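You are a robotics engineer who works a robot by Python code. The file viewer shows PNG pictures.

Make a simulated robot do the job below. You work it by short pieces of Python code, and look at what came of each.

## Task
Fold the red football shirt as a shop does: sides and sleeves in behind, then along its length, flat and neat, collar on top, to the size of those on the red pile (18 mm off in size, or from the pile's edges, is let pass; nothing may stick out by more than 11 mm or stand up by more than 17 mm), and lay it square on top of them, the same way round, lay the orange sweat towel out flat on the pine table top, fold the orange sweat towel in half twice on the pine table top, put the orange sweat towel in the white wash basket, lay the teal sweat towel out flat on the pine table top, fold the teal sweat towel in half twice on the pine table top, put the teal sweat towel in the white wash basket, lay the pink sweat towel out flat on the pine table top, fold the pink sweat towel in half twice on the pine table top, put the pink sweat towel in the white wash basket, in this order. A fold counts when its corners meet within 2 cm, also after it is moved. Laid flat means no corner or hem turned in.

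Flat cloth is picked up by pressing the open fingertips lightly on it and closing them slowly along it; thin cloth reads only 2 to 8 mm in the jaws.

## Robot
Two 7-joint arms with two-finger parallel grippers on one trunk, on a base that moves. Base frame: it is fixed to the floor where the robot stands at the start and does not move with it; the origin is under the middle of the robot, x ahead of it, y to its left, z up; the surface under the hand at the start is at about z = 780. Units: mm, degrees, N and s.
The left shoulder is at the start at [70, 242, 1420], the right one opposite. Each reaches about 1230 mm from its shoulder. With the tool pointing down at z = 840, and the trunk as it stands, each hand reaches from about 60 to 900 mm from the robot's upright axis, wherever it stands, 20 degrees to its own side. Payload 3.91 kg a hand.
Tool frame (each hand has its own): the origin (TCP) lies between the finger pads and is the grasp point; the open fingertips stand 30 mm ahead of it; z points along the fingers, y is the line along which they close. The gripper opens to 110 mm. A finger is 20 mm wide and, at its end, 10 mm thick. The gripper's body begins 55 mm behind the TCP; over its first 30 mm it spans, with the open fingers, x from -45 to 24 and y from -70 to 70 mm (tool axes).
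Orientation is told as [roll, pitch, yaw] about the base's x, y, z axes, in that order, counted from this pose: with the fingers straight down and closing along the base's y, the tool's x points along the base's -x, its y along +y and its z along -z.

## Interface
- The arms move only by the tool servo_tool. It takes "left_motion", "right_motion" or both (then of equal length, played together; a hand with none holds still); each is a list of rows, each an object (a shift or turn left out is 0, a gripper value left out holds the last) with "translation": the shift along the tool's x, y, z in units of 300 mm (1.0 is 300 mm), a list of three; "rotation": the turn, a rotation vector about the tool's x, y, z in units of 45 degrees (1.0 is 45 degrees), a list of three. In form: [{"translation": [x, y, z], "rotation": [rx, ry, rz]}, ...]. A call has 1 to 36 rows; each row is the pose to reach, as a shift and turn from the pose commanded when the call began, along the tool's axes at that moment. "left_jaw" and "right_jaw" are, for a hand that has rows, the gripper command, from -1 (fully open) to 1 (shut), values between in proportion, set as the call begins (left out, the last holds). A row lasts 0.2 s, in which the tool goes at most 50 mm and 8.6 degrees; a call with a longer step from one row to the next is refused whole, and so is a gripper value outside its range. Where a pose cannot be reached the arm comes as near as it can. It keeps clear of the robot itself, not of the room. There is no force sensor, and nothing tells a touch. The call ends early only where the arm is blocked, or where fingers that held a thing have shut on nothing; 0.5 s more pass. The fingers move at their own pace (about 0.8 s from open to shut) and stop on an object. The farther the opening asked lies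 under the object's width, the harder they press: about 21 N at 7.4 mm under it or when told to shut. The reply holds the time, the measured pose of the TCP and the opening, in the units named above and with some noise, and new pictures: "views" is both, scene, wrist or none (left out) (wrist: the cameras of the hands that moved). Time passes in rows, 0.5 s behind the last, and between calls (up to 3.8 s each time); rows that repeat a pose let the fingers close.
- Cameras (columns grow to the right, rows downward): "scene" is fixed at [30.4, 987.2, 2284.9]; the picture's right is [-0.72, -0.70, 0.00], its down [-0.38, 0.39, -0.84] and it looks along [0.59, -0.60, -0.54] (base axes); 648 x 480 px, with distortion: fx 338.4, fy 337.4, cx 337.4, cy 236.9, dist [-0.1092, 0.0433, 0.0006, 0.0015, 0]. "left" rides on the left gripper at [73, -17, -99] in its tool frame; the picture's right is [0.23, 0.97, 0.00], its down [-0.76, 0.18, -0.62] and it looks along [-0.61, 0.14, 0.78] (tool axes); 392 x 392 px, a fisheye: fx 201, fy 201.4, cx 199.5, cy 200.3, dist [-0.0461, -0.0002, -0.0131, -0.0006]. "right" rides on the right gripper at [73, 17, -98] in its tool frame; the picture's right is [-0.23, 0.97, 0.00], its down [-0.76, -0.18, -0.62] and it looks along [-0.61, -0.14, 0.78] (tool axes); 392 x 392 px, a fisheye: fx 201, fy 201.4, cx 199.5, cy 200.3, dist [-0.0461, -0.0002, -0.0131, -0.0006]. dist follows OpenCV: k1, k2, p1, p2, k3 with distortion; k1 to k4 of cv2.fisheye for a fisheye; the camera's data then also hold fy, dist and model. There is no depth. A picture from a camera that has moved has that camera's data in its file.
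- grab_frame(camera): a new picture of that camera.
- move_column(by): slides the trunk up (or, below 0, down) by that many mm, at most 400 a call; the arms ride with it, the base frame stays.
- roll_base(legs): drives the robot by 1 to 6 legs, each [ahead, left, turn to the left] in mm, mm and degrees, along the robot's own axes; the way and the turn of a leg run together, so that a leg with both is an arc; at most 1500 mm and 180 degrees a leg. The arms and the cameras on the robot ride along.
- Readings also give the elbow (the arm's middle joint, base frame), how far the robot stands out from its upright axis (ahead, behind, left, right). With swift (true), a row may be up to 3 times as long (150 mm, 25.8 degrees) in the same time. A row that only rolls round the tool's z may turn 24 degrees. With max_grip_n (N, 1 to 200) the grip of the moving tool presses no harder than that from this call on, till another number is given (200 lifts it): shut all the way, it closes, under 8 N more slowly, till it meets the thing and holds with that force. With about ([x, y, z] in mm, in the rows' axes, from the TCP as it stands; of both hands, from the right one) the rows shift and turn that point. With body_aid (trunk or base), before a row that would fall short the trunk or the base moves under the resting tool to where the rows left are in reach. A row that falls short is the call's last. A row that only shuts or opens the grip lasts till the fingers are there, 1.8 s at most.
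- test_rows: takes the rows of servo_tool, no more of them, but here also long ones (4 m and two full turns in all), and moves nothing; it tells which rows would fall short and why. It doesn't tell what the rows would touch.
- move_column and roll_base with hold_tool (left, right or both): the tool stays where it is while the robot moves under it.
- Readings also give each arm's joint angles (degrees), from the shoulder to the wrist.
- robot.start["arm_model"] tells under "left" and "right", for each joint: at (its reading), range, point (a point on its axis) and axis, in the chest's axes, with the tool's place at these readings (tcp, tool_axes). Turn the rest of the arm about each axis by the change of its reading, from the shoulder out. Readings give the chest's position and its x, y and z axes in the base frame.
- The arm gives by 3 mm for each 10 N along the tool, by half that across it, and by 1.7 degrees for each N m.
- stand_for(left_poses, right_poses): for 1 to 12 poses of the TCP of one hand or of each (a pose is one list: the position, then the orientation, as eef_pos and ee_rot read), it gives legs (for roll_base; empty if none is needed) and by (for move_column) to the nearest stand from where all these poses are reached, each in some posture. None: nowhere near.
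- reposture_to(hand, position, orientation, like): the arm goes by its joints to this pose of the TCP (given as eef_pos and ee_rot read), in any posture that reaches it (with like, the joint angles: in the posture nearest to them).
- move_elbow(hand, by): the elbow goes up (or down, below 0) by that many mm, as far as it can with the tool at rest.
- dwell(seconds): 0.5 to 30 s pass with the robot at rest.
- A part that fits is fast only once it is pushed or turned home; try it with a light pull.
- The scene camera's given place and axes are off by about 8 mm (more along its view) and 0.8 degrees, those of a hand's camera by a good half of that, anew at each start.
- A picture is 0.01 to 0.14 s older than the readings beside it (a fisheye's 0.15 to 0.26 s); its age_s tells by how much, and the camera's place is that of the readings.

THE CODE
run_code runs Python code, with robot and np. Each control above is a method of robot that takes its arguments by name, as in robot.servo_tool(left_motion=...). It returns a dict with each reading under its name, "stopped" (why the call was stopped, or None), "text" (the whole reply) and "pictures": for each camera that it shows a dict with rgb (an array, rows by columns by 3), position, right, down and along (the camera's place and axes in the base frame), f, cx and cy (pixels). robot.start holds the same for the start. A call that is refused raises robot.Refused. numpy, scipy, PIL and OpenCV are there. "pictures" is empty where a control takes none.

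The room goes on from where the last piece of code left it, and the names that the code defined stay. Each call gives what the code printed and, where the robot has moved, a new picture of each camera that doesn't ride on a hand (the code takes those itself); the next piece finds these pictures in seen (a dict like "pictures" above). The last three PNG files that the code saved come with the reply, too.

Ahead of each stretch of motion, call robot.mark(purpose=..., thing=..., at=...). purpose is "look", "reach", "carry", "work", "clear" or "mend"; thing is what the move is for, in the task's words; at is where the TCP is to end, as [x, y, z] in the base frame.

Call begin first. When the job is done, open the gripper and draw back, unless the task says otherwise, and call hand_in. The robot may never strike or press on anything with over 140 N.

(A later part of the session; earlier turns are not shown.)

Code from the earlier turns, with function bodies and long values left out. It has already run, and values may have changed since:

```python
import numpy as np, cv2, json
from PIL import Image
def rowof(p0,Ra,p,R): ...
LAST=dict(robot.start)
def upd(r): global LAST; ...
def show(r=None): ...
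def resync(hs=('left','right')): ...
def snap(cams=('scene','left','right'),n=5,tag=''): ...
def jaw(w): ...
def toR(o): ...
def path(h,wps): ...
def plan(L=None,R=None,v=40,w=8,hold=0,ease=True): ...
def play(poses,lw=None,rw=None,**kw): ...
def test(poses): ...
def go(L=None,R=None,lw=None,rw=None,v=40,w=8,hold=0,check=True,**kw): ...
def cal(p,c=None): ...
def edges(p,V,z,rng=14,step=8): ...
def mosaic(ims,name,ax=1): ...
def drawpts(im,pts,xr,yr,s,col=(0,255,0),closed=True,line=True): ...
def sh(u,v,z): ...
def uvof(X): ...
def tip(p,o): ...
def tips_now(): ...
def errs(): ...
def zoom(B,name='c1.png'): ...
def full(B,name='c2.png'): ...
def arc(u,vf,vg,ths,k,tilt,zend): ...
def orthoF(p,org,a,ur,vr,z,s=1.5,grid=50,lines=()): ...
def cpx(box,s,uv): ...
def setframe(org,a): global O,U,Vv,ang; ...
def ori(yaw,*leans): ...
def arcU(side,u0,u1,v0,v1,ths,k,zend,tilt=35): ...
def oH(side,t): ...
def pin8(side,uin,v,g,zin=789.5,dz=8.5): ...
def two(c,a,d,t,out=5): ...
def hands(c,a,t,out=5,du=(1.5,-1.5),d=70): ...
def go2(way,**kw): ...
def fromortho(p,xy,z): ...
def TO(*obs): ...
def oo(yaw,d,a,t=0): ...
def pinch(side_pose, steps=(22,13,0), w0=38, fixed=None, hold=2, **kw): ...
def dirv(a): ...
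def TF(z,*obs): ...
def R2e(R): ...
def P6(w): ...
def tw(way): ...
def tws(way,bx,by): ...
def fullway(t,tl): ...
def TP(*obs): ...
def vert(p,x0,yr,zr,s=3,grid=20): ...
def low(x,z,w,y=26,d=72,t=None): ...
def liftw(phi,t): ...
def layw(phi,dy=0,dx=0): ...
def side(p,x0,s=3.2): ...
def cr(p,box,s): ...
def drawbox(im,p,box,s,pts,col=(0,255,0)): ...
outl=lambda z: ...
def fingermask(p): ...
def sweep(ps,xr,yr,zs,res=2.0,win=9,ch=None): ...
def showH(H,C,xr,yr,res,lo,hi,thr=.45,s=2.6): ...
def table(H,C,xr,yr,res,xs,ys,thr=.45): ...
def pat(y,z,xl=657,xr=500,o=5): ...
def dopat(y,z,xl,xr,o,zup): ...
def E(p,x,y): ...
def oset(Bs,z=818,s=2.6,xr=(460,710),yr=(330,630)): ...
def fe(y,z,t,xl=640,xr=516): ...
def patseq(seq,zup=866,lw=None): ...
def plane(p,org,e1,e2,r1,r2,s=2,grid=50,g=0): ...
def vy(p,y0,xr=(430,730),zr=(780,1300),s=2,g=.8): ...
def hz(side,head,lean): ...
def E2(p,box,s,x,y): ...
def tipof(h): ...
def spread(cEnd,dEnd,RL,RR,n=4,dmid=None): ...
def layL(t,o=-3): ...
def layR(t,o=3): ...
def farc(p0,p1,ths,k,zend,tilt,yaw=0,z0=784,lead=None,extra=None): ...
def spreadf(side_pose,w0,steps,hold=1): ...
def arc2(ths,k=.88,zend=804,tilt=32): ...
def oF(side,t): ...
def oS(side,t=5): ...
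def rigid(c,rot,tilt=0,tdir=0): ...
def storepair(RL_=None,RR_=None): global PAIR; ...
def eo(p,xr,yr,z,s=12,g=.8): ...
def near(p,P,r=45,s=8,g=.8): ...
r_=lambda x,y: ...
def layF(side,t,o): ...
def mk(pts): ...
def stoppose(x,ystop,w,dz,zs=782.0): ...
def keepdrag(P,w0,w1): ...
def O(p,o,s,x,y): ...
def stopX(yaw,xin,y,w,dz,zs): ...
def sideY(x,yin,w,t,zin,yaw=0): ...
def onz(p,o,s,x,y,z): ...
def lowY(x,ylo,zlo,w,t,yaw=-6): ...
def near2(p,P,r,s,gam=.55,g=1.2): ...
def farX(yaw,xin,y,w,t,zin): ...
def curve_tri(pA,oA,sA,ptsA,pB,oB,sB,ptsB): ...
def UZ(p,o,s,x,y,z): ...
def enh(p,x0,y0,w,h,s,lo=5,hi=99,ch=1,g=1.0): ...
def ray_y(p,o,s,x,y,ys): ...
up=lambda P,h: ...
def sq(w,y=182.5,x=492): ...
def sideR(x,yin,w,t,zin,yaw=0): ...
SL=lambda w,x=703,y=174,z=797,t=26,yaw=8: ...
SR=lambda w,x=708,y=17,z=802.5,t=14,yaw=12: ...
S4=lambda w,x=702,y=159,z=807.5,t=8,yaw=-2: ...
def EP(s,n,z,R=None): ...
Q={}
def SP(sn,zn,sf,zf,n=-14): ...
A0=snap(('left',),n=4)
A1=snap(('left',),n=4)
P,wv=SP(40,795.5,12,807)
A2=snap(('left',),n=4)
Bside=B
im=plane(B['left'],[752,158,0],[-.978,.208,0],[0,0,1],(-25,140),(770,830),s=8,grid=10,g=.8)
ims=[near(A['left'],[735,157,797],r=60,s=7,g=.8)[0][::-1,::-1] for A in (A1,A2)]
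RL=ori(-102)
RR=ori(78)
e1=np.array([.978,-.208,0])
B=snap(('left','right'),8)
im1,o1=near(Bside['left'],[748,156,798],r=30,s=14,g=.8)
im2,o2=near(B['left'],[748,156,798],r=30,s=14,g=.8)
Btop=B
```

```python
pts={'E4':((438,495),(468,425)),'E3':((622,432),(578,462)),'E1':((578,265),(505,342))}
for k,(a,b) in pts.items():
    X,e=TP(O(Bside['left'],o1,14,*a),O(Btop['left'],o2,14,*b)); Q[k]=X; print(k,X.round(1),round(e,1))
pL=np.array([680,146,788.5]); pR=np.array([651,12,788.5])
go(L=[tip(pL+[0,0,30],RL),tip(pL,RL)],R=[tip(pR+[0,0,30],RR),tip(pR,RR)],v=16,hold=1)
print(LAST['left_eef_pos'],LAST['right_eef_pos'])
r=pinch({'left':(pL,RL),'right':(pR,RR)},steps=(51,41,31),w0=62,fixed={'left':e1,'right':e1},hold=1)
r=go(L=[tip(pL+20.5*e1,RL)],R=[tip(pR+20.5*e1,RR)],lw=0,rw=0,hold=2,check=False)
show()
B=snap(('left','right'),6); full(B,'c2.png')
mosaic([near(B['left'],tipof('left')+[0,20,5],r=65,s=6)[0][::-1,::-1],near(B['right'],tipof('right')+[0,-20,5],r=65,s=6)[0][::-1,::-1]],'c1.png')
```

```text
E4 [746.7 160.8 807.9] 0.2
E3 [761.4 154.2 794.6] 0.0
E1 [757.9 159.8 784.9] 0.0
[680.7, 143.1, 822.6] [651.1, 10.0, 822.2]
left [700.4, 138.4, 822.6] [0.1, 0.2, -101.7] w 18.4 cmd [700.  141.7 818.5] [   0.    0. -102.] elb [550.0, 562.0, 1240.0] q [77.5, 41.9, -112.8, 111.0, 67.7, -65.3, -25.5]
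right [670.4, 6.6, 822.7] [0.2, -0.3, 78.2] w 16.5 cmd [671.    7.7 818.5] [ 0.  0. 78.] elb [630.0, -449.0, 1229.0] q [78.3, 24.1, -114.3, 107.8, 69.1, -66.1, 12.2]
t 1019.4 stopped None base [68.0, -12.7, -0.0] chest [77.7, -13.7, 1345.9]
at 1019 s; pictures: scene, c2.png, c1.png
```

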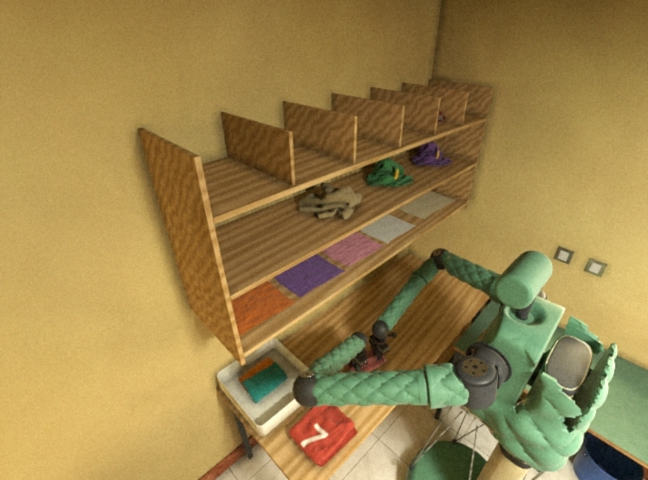

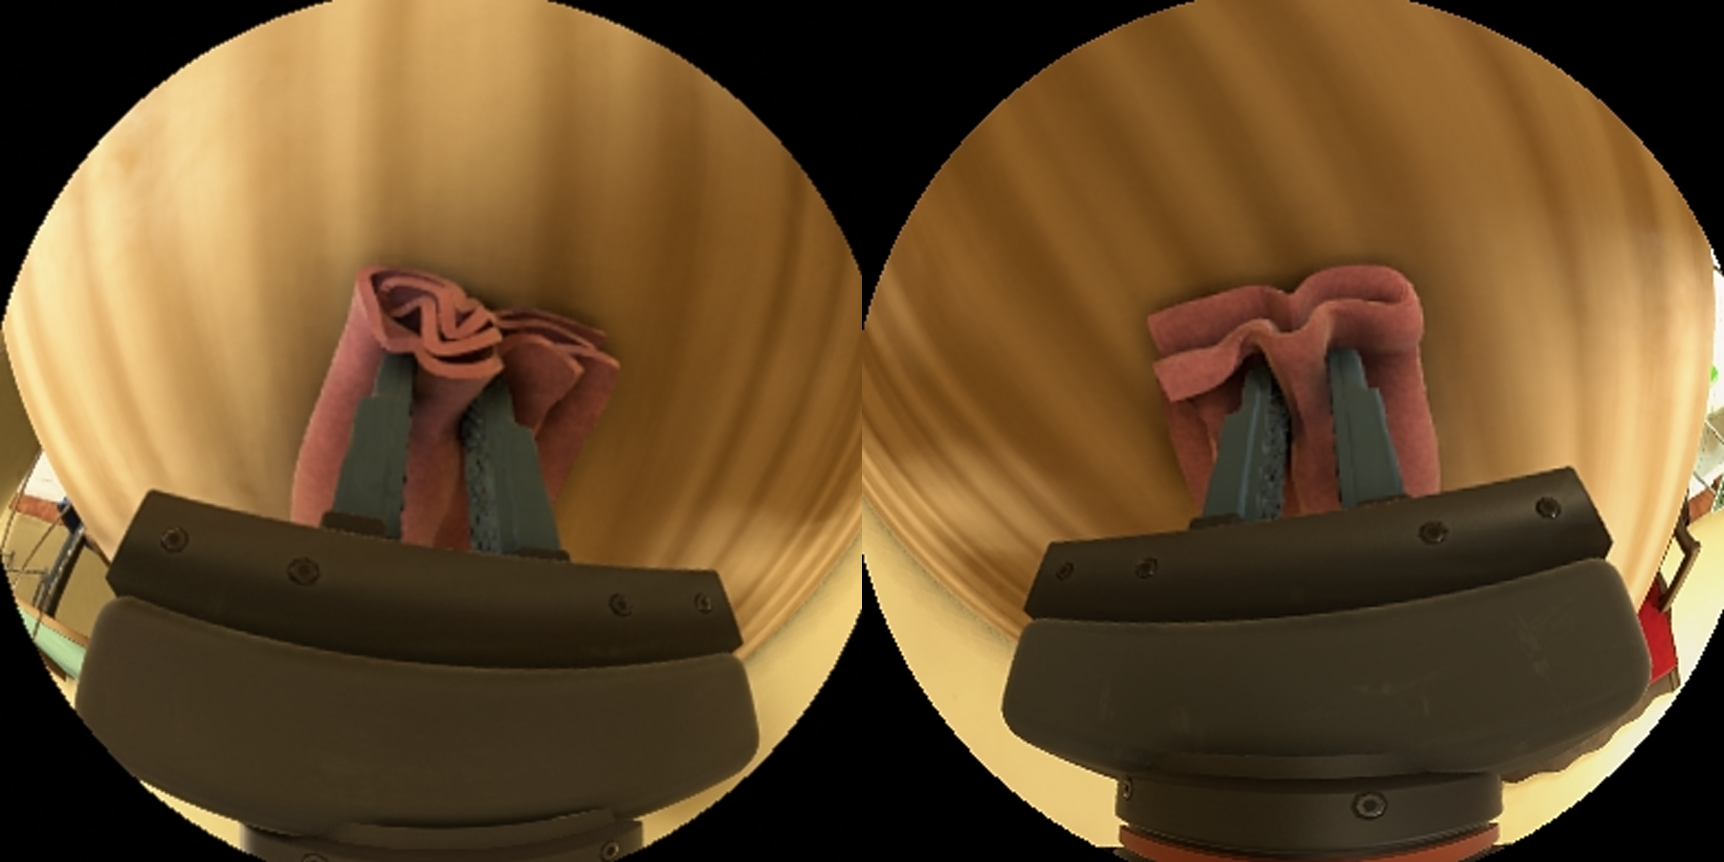

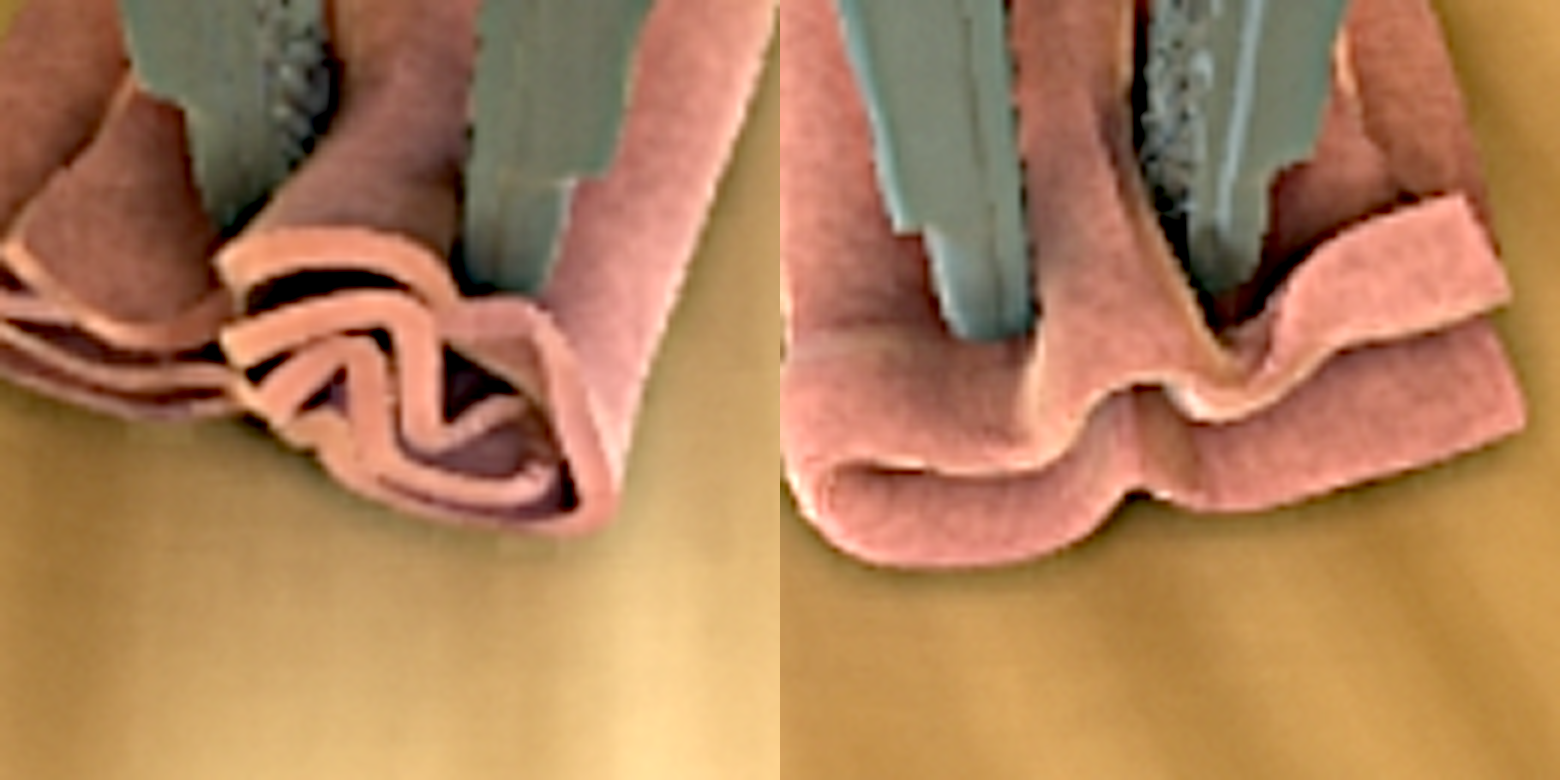

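```python
robot.mark(purpose='carry',thing='pink sweat towel to the white wash basket',at=[850,580,830])
c=storepair(); print(c,PAIR['left'][0])
go2([rigid(c+[0,0,35],0),rigid(c+[-8,5,100],6),rigid((665,85,965),12)],v=24)
show()
B=snap(n=6); full(B,'c2.png')
im,o=near(B['scene'],[665,85,940],r=30,s=14); Image.fromarray(im).save('c1.png')
```

```text
[685.549  74.736 788.5  ] [14.5 67.   0. ]
left [665.9, 151.0, 995.0] [0.1, -0.2, -90.0] w 16.7 cmd [665.3 153.6 995. ] [  0.   0. -90.] elb [517.0, 613.0, 1325.0] q [88.3, 49.1, -107.5, 125.3, 77.3, -75.2, -11.9]
right [664.4, 13.6, 995.0] [-0.1, -0.2, 89.9] w 15.1 cmd [664.7  16.4 995. ] [ 0.  0. 90.] elb [637.0, -467.0, 1339.0] q [90.5, 26.3, -108.8, 117.8, 80.8, -73.2, 2.8]
t 1021.9 stopped None base [68.0, -12.7, -0.0] chest [80.2, -13.2, 1346.1]
at 1022 s; pictures: scene, c2.png, c1.png
```

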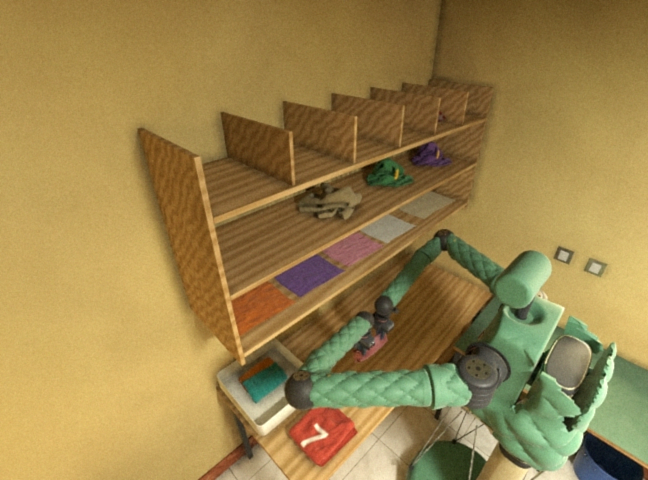

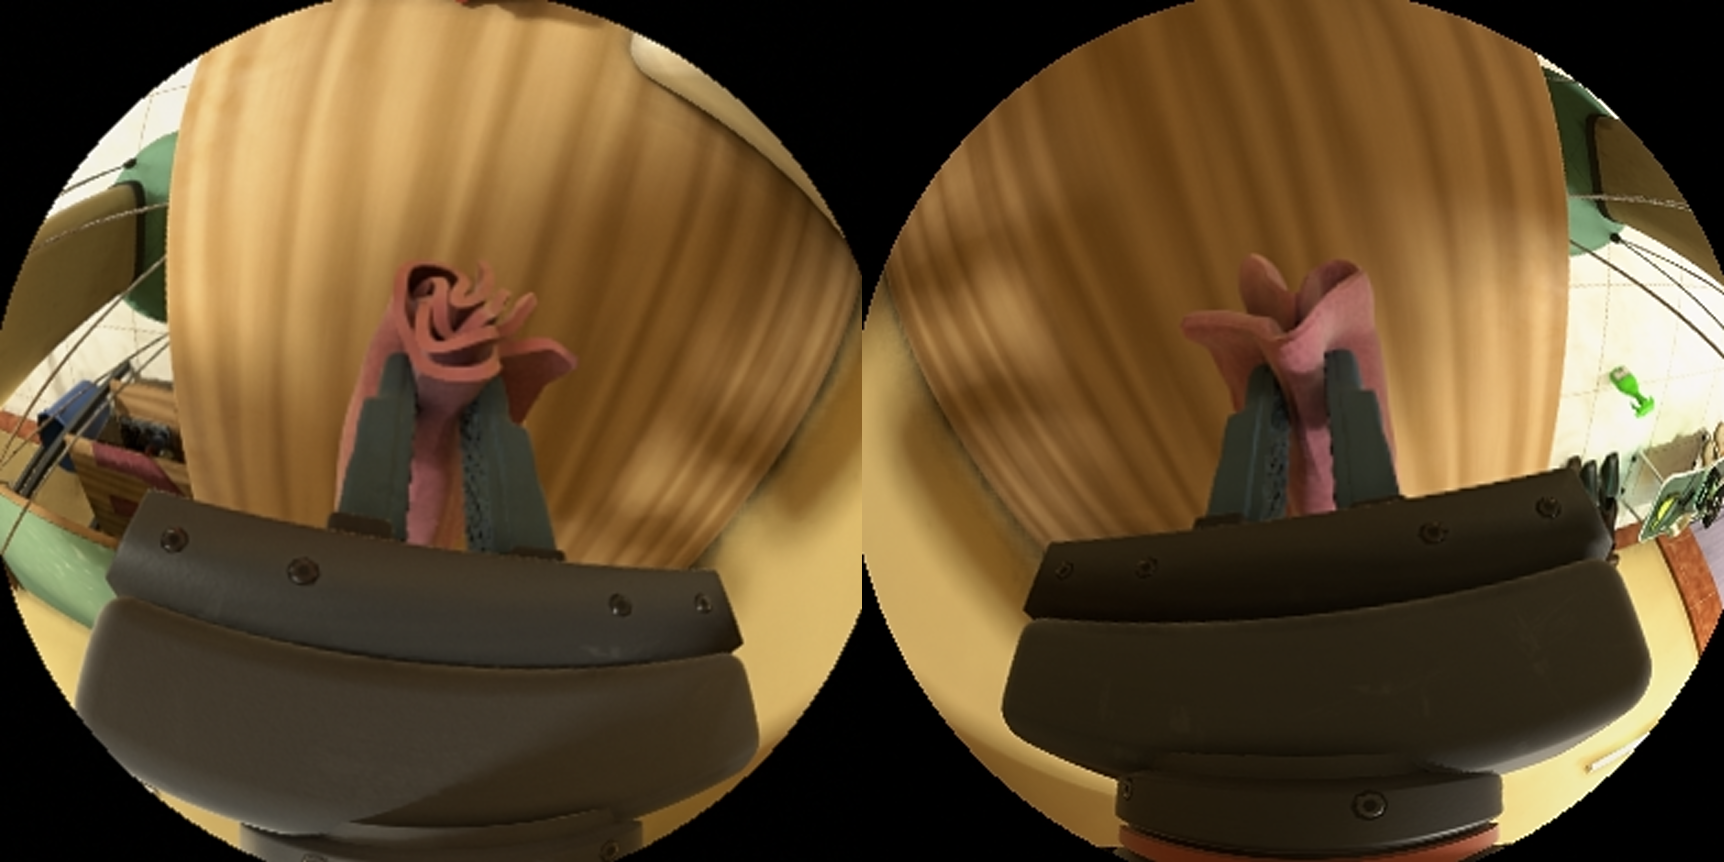

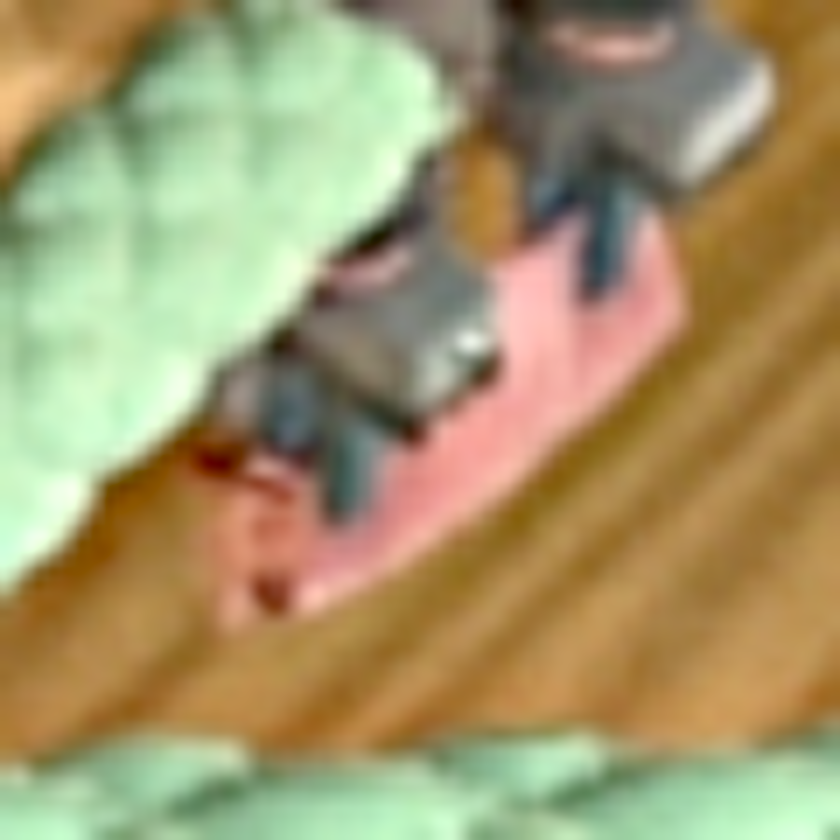

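```python
r=upd(robot.move_elbow(hand='right',by=-140)); print(r['stopped'])
r=upd(robot.roll_base(legs=[[10,268,0]])); print(r['stopped']); resync(); show()
B=snap(n=6); full(B,'c2.png')
Image.fromarray(eo(B['scene'],(720,1140),(320,720),790,s=2.5)).save('c1.png')
```

```text
None
None
left [675.1, 416.5, 996.0] [0.2, 0.0, -89.9] w 16.7 cmd [675.1 416.5 996. ] [  0.2   0.  -89.9] elb [528.0, 880.0, 1325.0] q [88.4, 49.0, -107.5, 125.4, 77.3, -75.3, -11.7]
right [674.7, 279.5, 994.6] [-0.2, -0.3, 90.0] w 15.1 cmd [674.7 279.5 994.6] [-0.2 -0.3 90. ] elb [618.0, -219.0, 1208.0] q [73.7, 29.0, -90.5, 117.8, 72.8, -88.9, -1.0]
t 1026.6 stopped None base [76.4, 252.5, 0.1] chest [90.0, 251.9, 1345.8]
at 1027 s; pictures: scene, c2.png, c1.png
```

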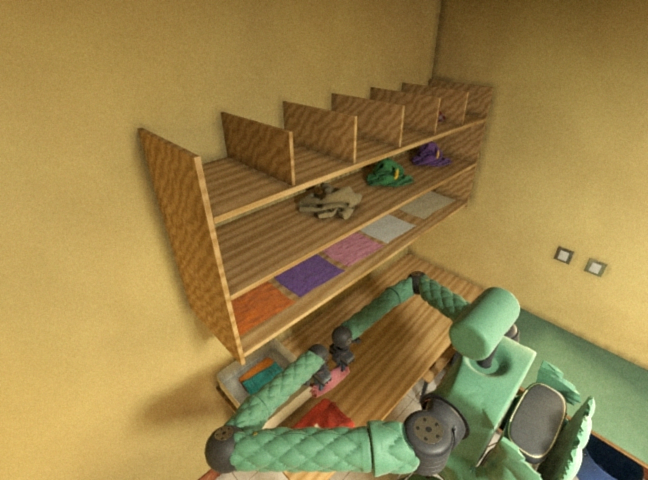

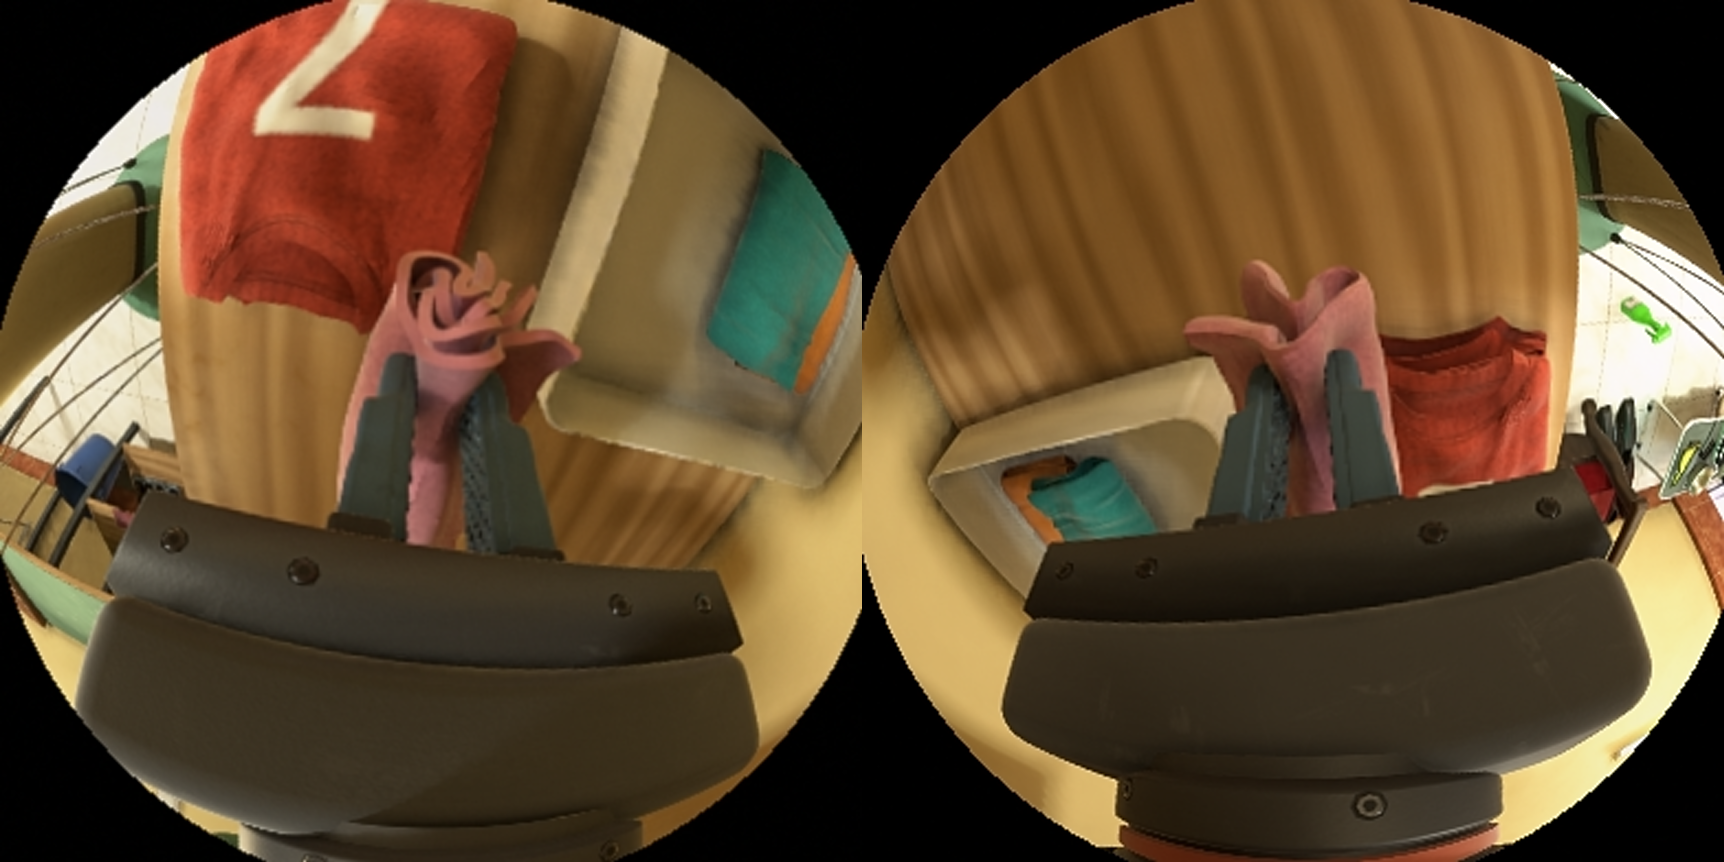

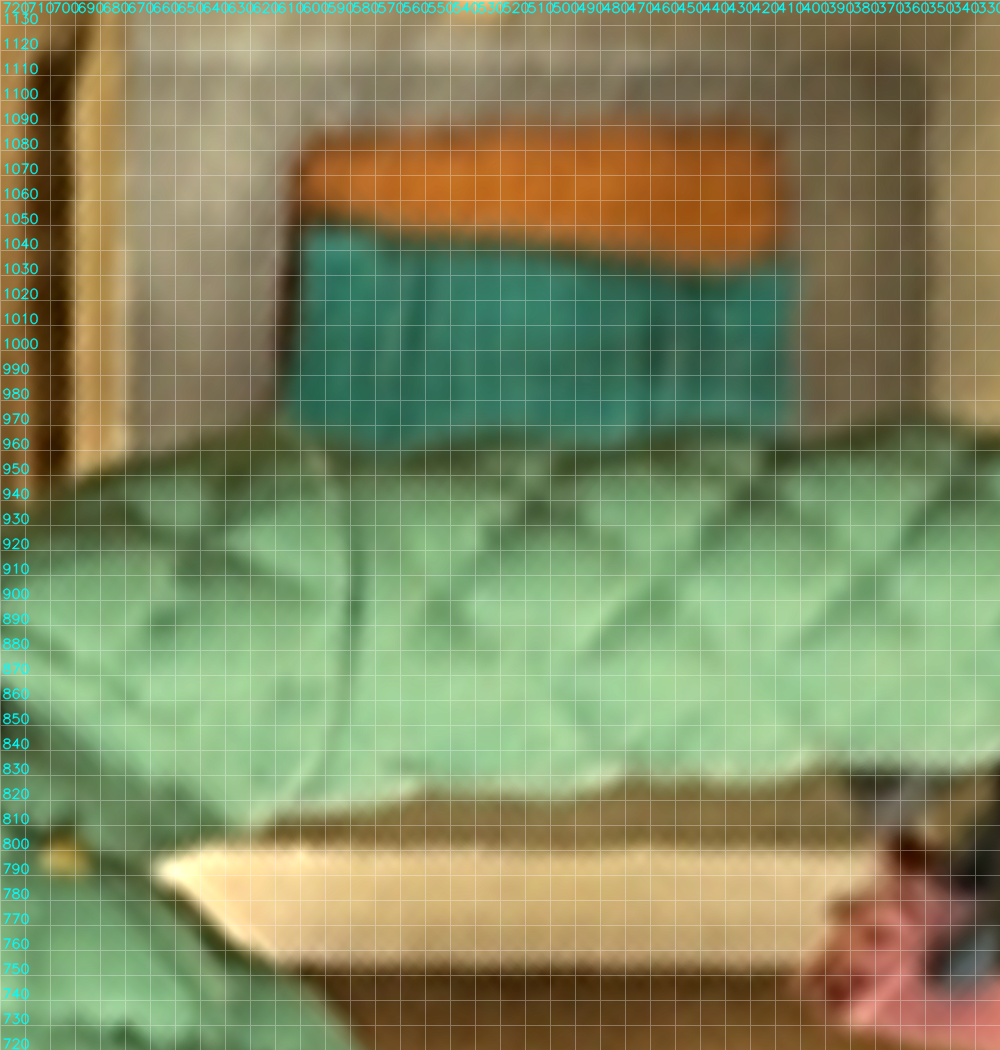

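```python
c=storepair(ori(-90),ori(90)); print(c,PAIR['left'][0],PAIR['right'][0])
robot.mark(purpose='carry',thing='pink sweat towel to the white wash basket',at=[862,585,830])
go2([rigid((770,450,962),0,5,180),rigid((860,515,945),0,10,180),rigid((872,517,900),0,12,180)],v=35)
show()
B=snap(n=8); full(B,'c2.png')
mosaic([eo(B['left'],(740,1060),(560,710),798,s=3.5),eo(B['right'],(740,1060),(330,480),798,s=3.5)],'c1.png')
```

```text
[675.00471946 348.07863036 965.30038839] [ 0.19999992 68.42155241  0.        ] [ -0.19999992 -68.42155241   0.        ]
left [866.5, 588.5, 928.9] [12.0, -0.2, -90.0] w 16.5 cmd [866.  585.4 929.3] [ 12.   0. -90.] elb [485.0, 916.0, 1304.0] q [84.5, 54.7, -107.3, 102.4, 71.0, -61.7, -35.9]
right [865.8, 451.0, 929.1] [-11.9, 0.0, 90.3] w 14.9 cmd [865.6 448.6 929.3] [-12.   0.  90.] elb [665.0, -26.0, 1193.0] q [73.5, 7.8, -92.7, 83.0, 62.0, -80.3, -11.9]
t 1030.2 stopped None base [76.4, 252.2, 0.0] chest [91.2, 257.4, 1347.1]
at 1030 s; pictures: scene, c2.png, c1.png
```

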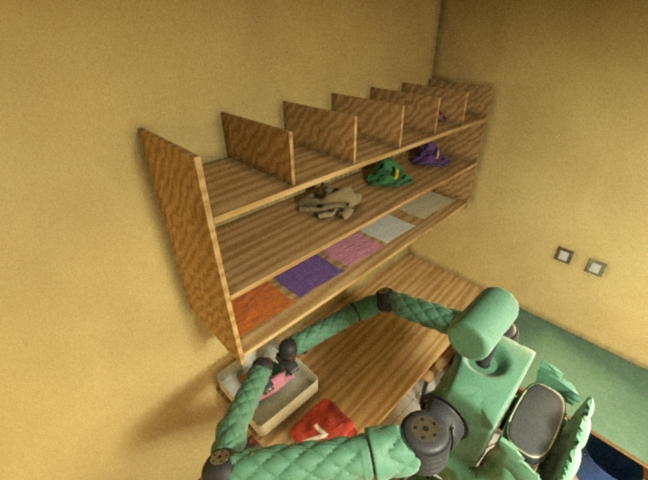

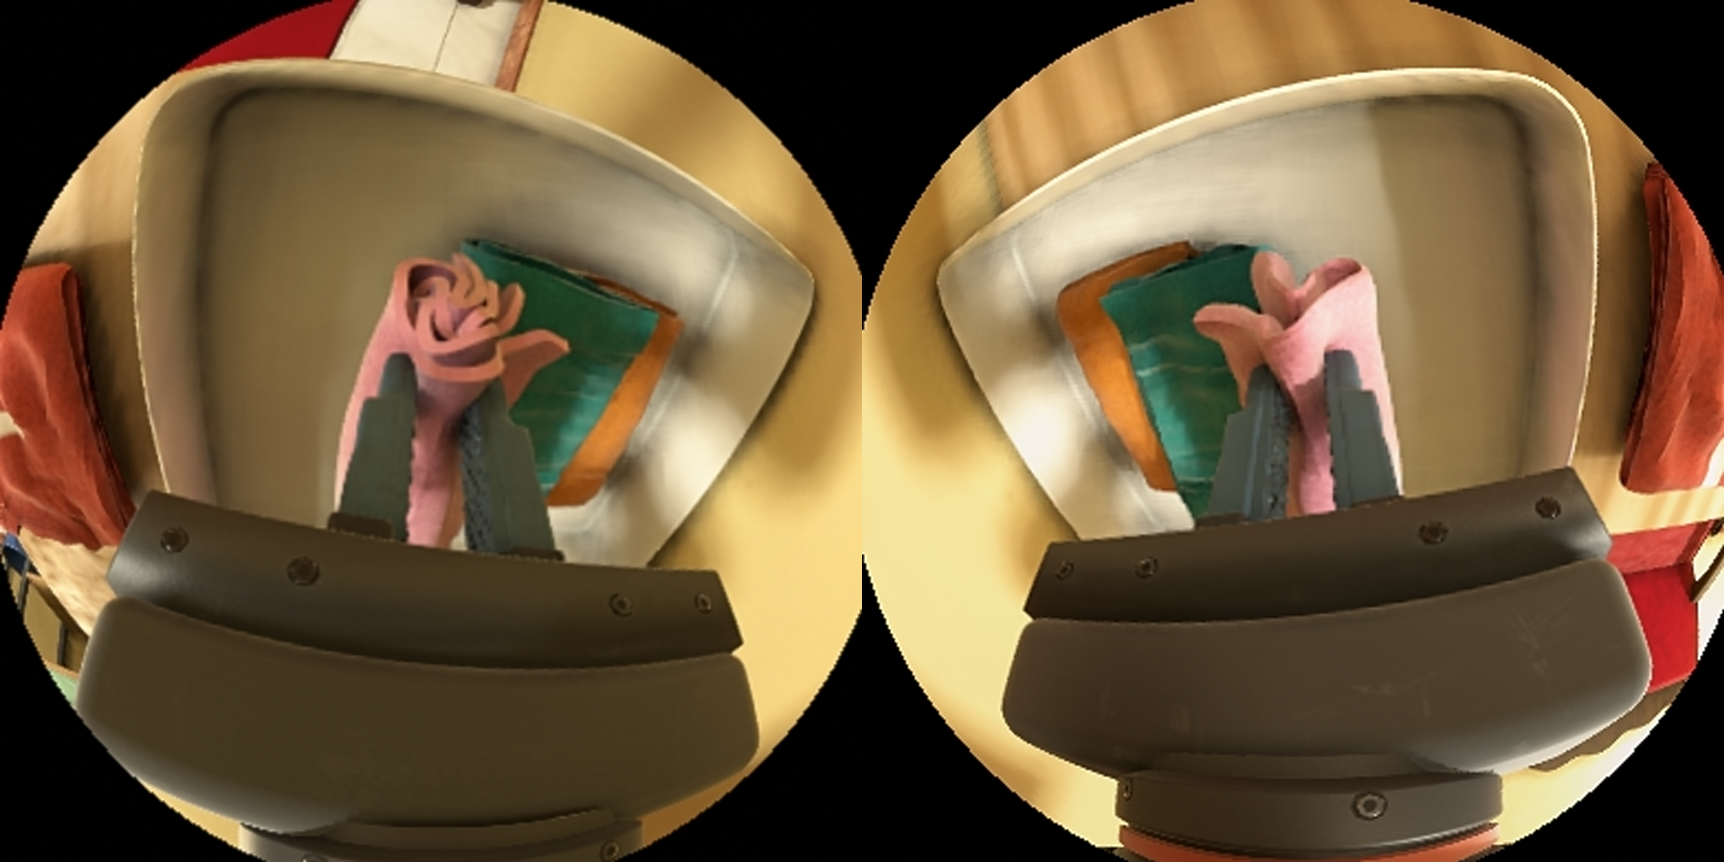

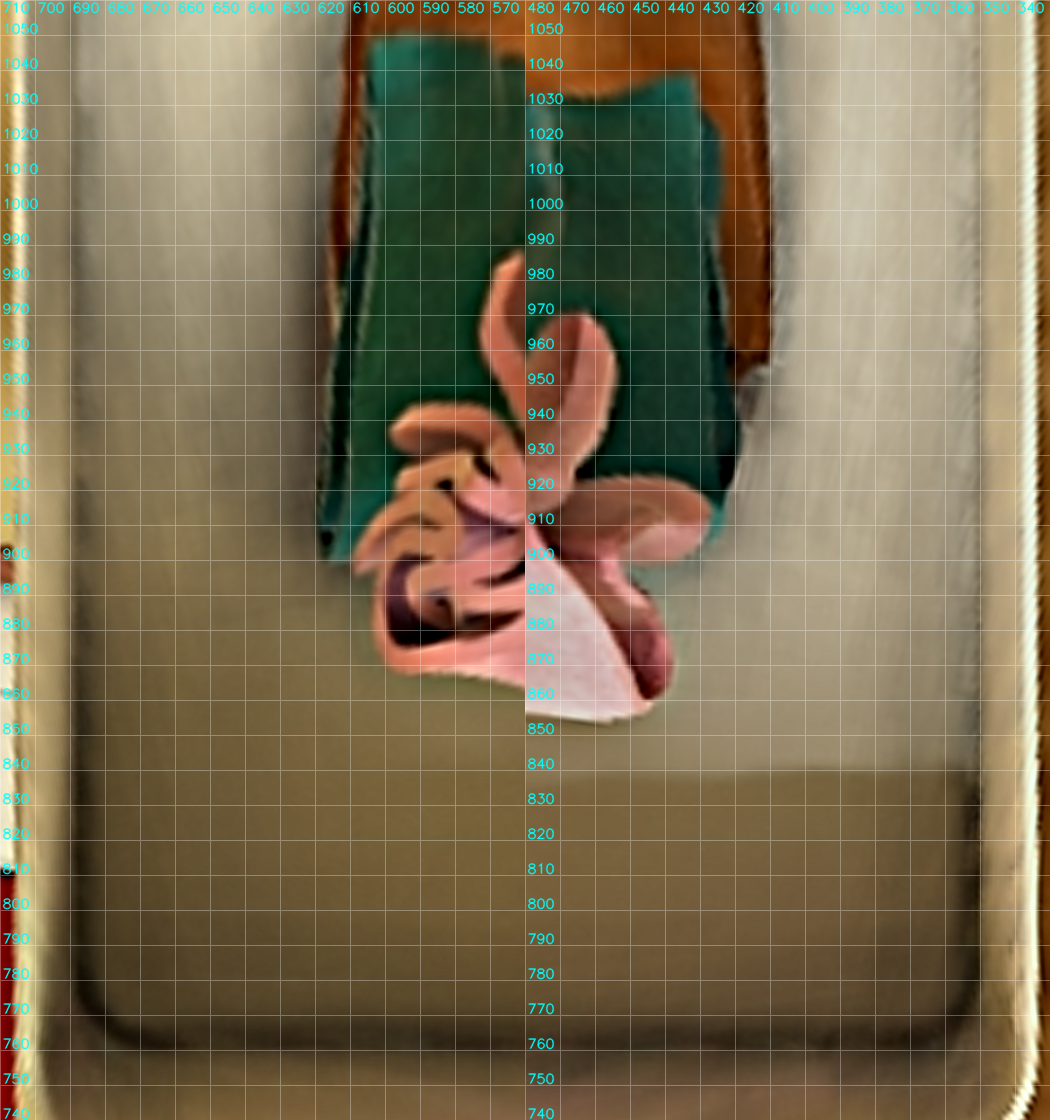

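```python
go2([rigid((876,515,862),0,15,180),rigid((877,515,844),0,16,180)],v=20)
A0=snap(('left','right'),4)
go2([rigid((866,515,833),0,11,180),rigid((854,515,826),0,3,180)],v=9,w=5)
show()
A1=snap(('left','right'),5); full(A0,'c1.png'); full(A1,'c2.png')
```

```text
left [853.5, 586.2, 855.6] [2.9, -0.4, -90.0] w 16.2 cmd [852.6 583.4 856. ] [  3.   0. -90.] elb [508.0, 893.0, 1277.0] q [81.1, 51.0, -109.7, 96.3, 77.9, -61.9, -40.4]
right [852.8, 449.6, 856.0] [-3.0, 0.0, 90.2] w 14.3 cmd [852.2 446.6 856. ] [-3.  0. 90.] elb [653.0, -12.0, 1154.0] q [69.4, 6.3, -93.6, 76.8, 67.7, -78.7, -16.6]
t 1033.1 stopped None base [76.3, 252.2, 0.0] chest [91.5, 257.4, 1345.5]
at 1033 s; pictures: scene, c1.png, c2.png
```

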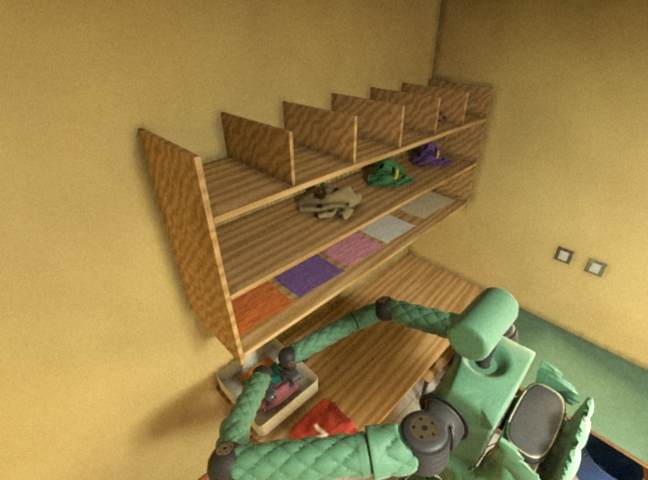

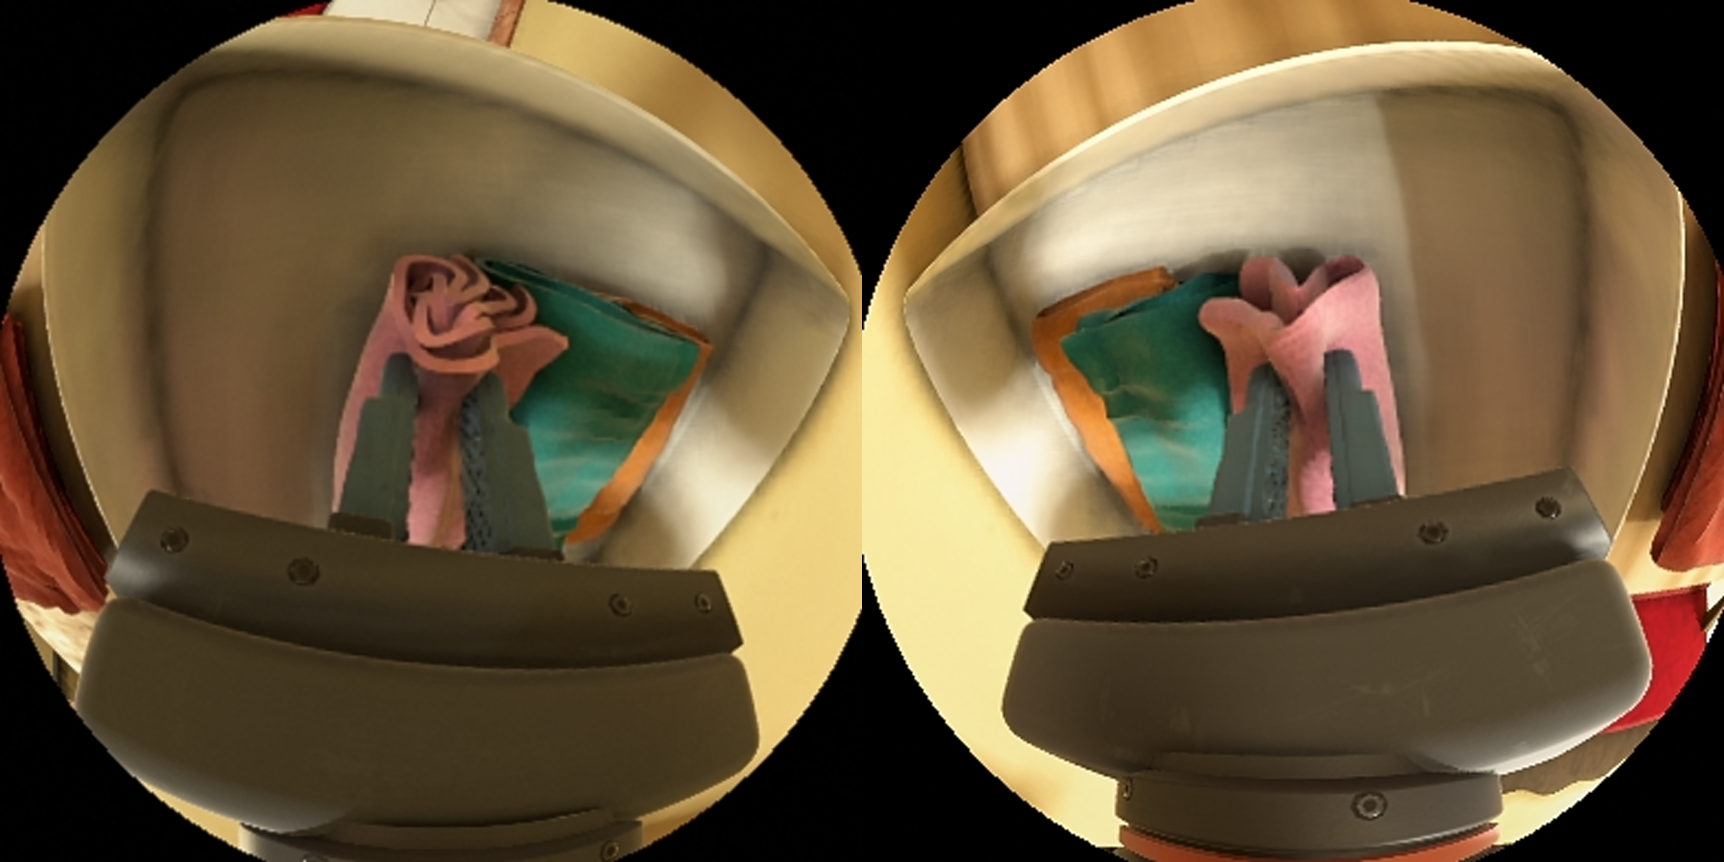

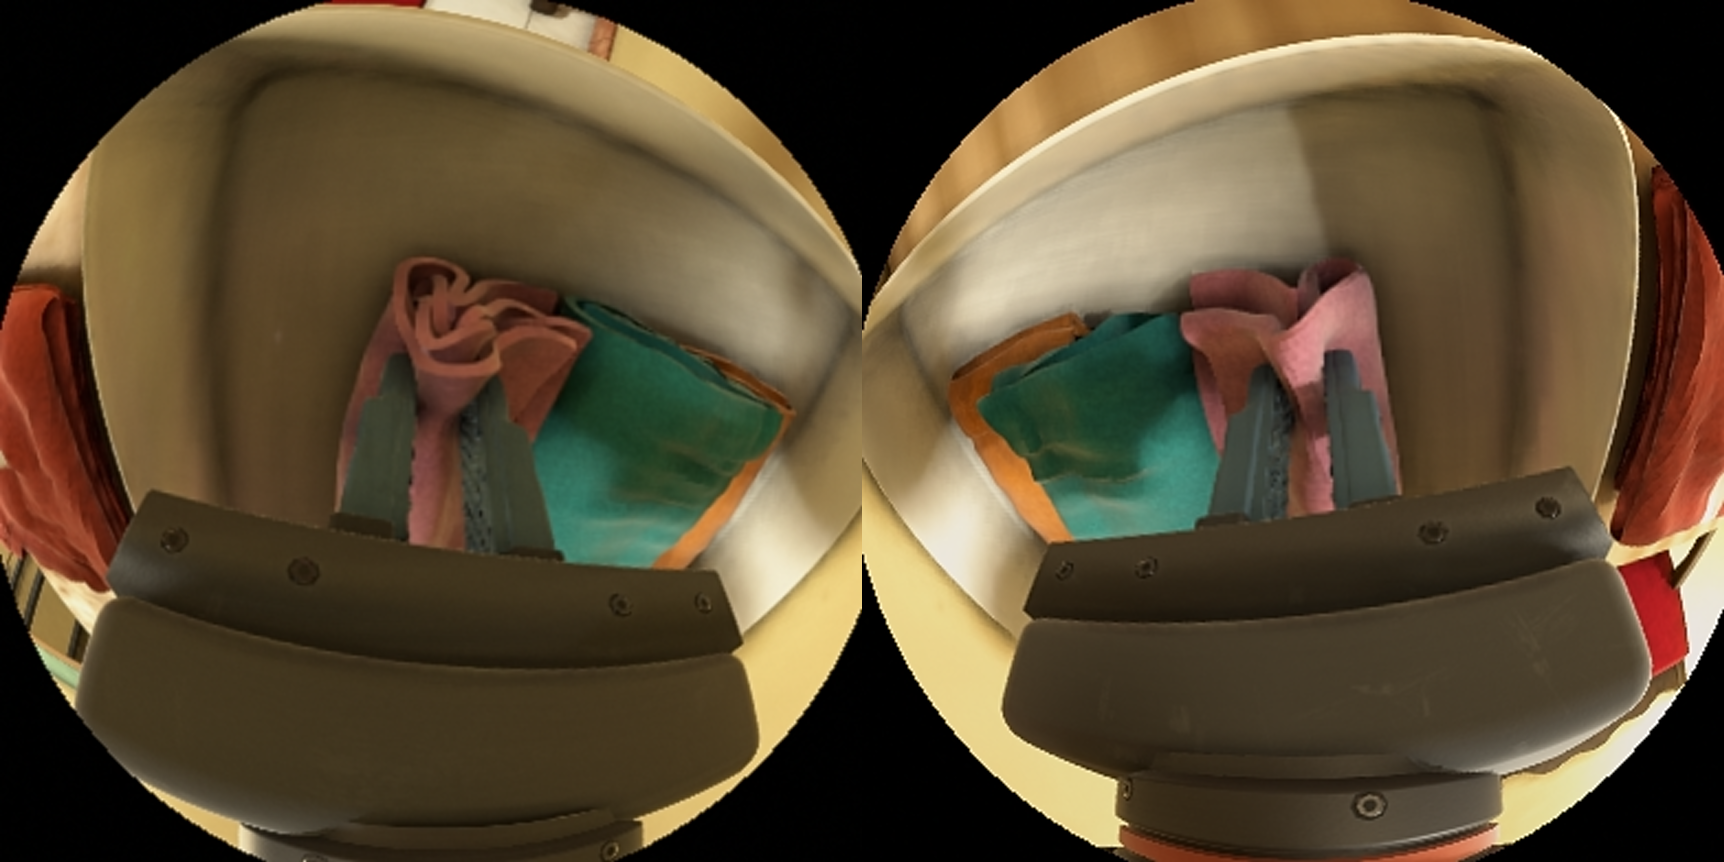

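```python
mosaic([plane(A1['left'],[0,615,0],[-1,0,0],[0,0,1],(-930,-800),(775,850),s=7,grid=10,g=.8),plane(A1['right'],[0,420,0],[-1,0,0],[0,0,1],(-930,-800),(775,850),s=7,grid=10,g=.8)],'c1.png')
mosaic([eo(A1['left'],(800,930),(550,650),790,s=7),eo(A1['right'],(800,930),(390,490),790,s=7)],'c2.png')
B=snap(('scene',),10); im,o=near(B['scene'],[850,560,810],r=26,s=16); Image.fromarray(im).save('c3.png')
print(A1['left']['position'],A1['right']['position'])
```

```text
[831.38 660.06 953.12] [829.46 376.06 953.2 ]
at 1033 s; pictures: c1.png, c2.png, c3.png
```

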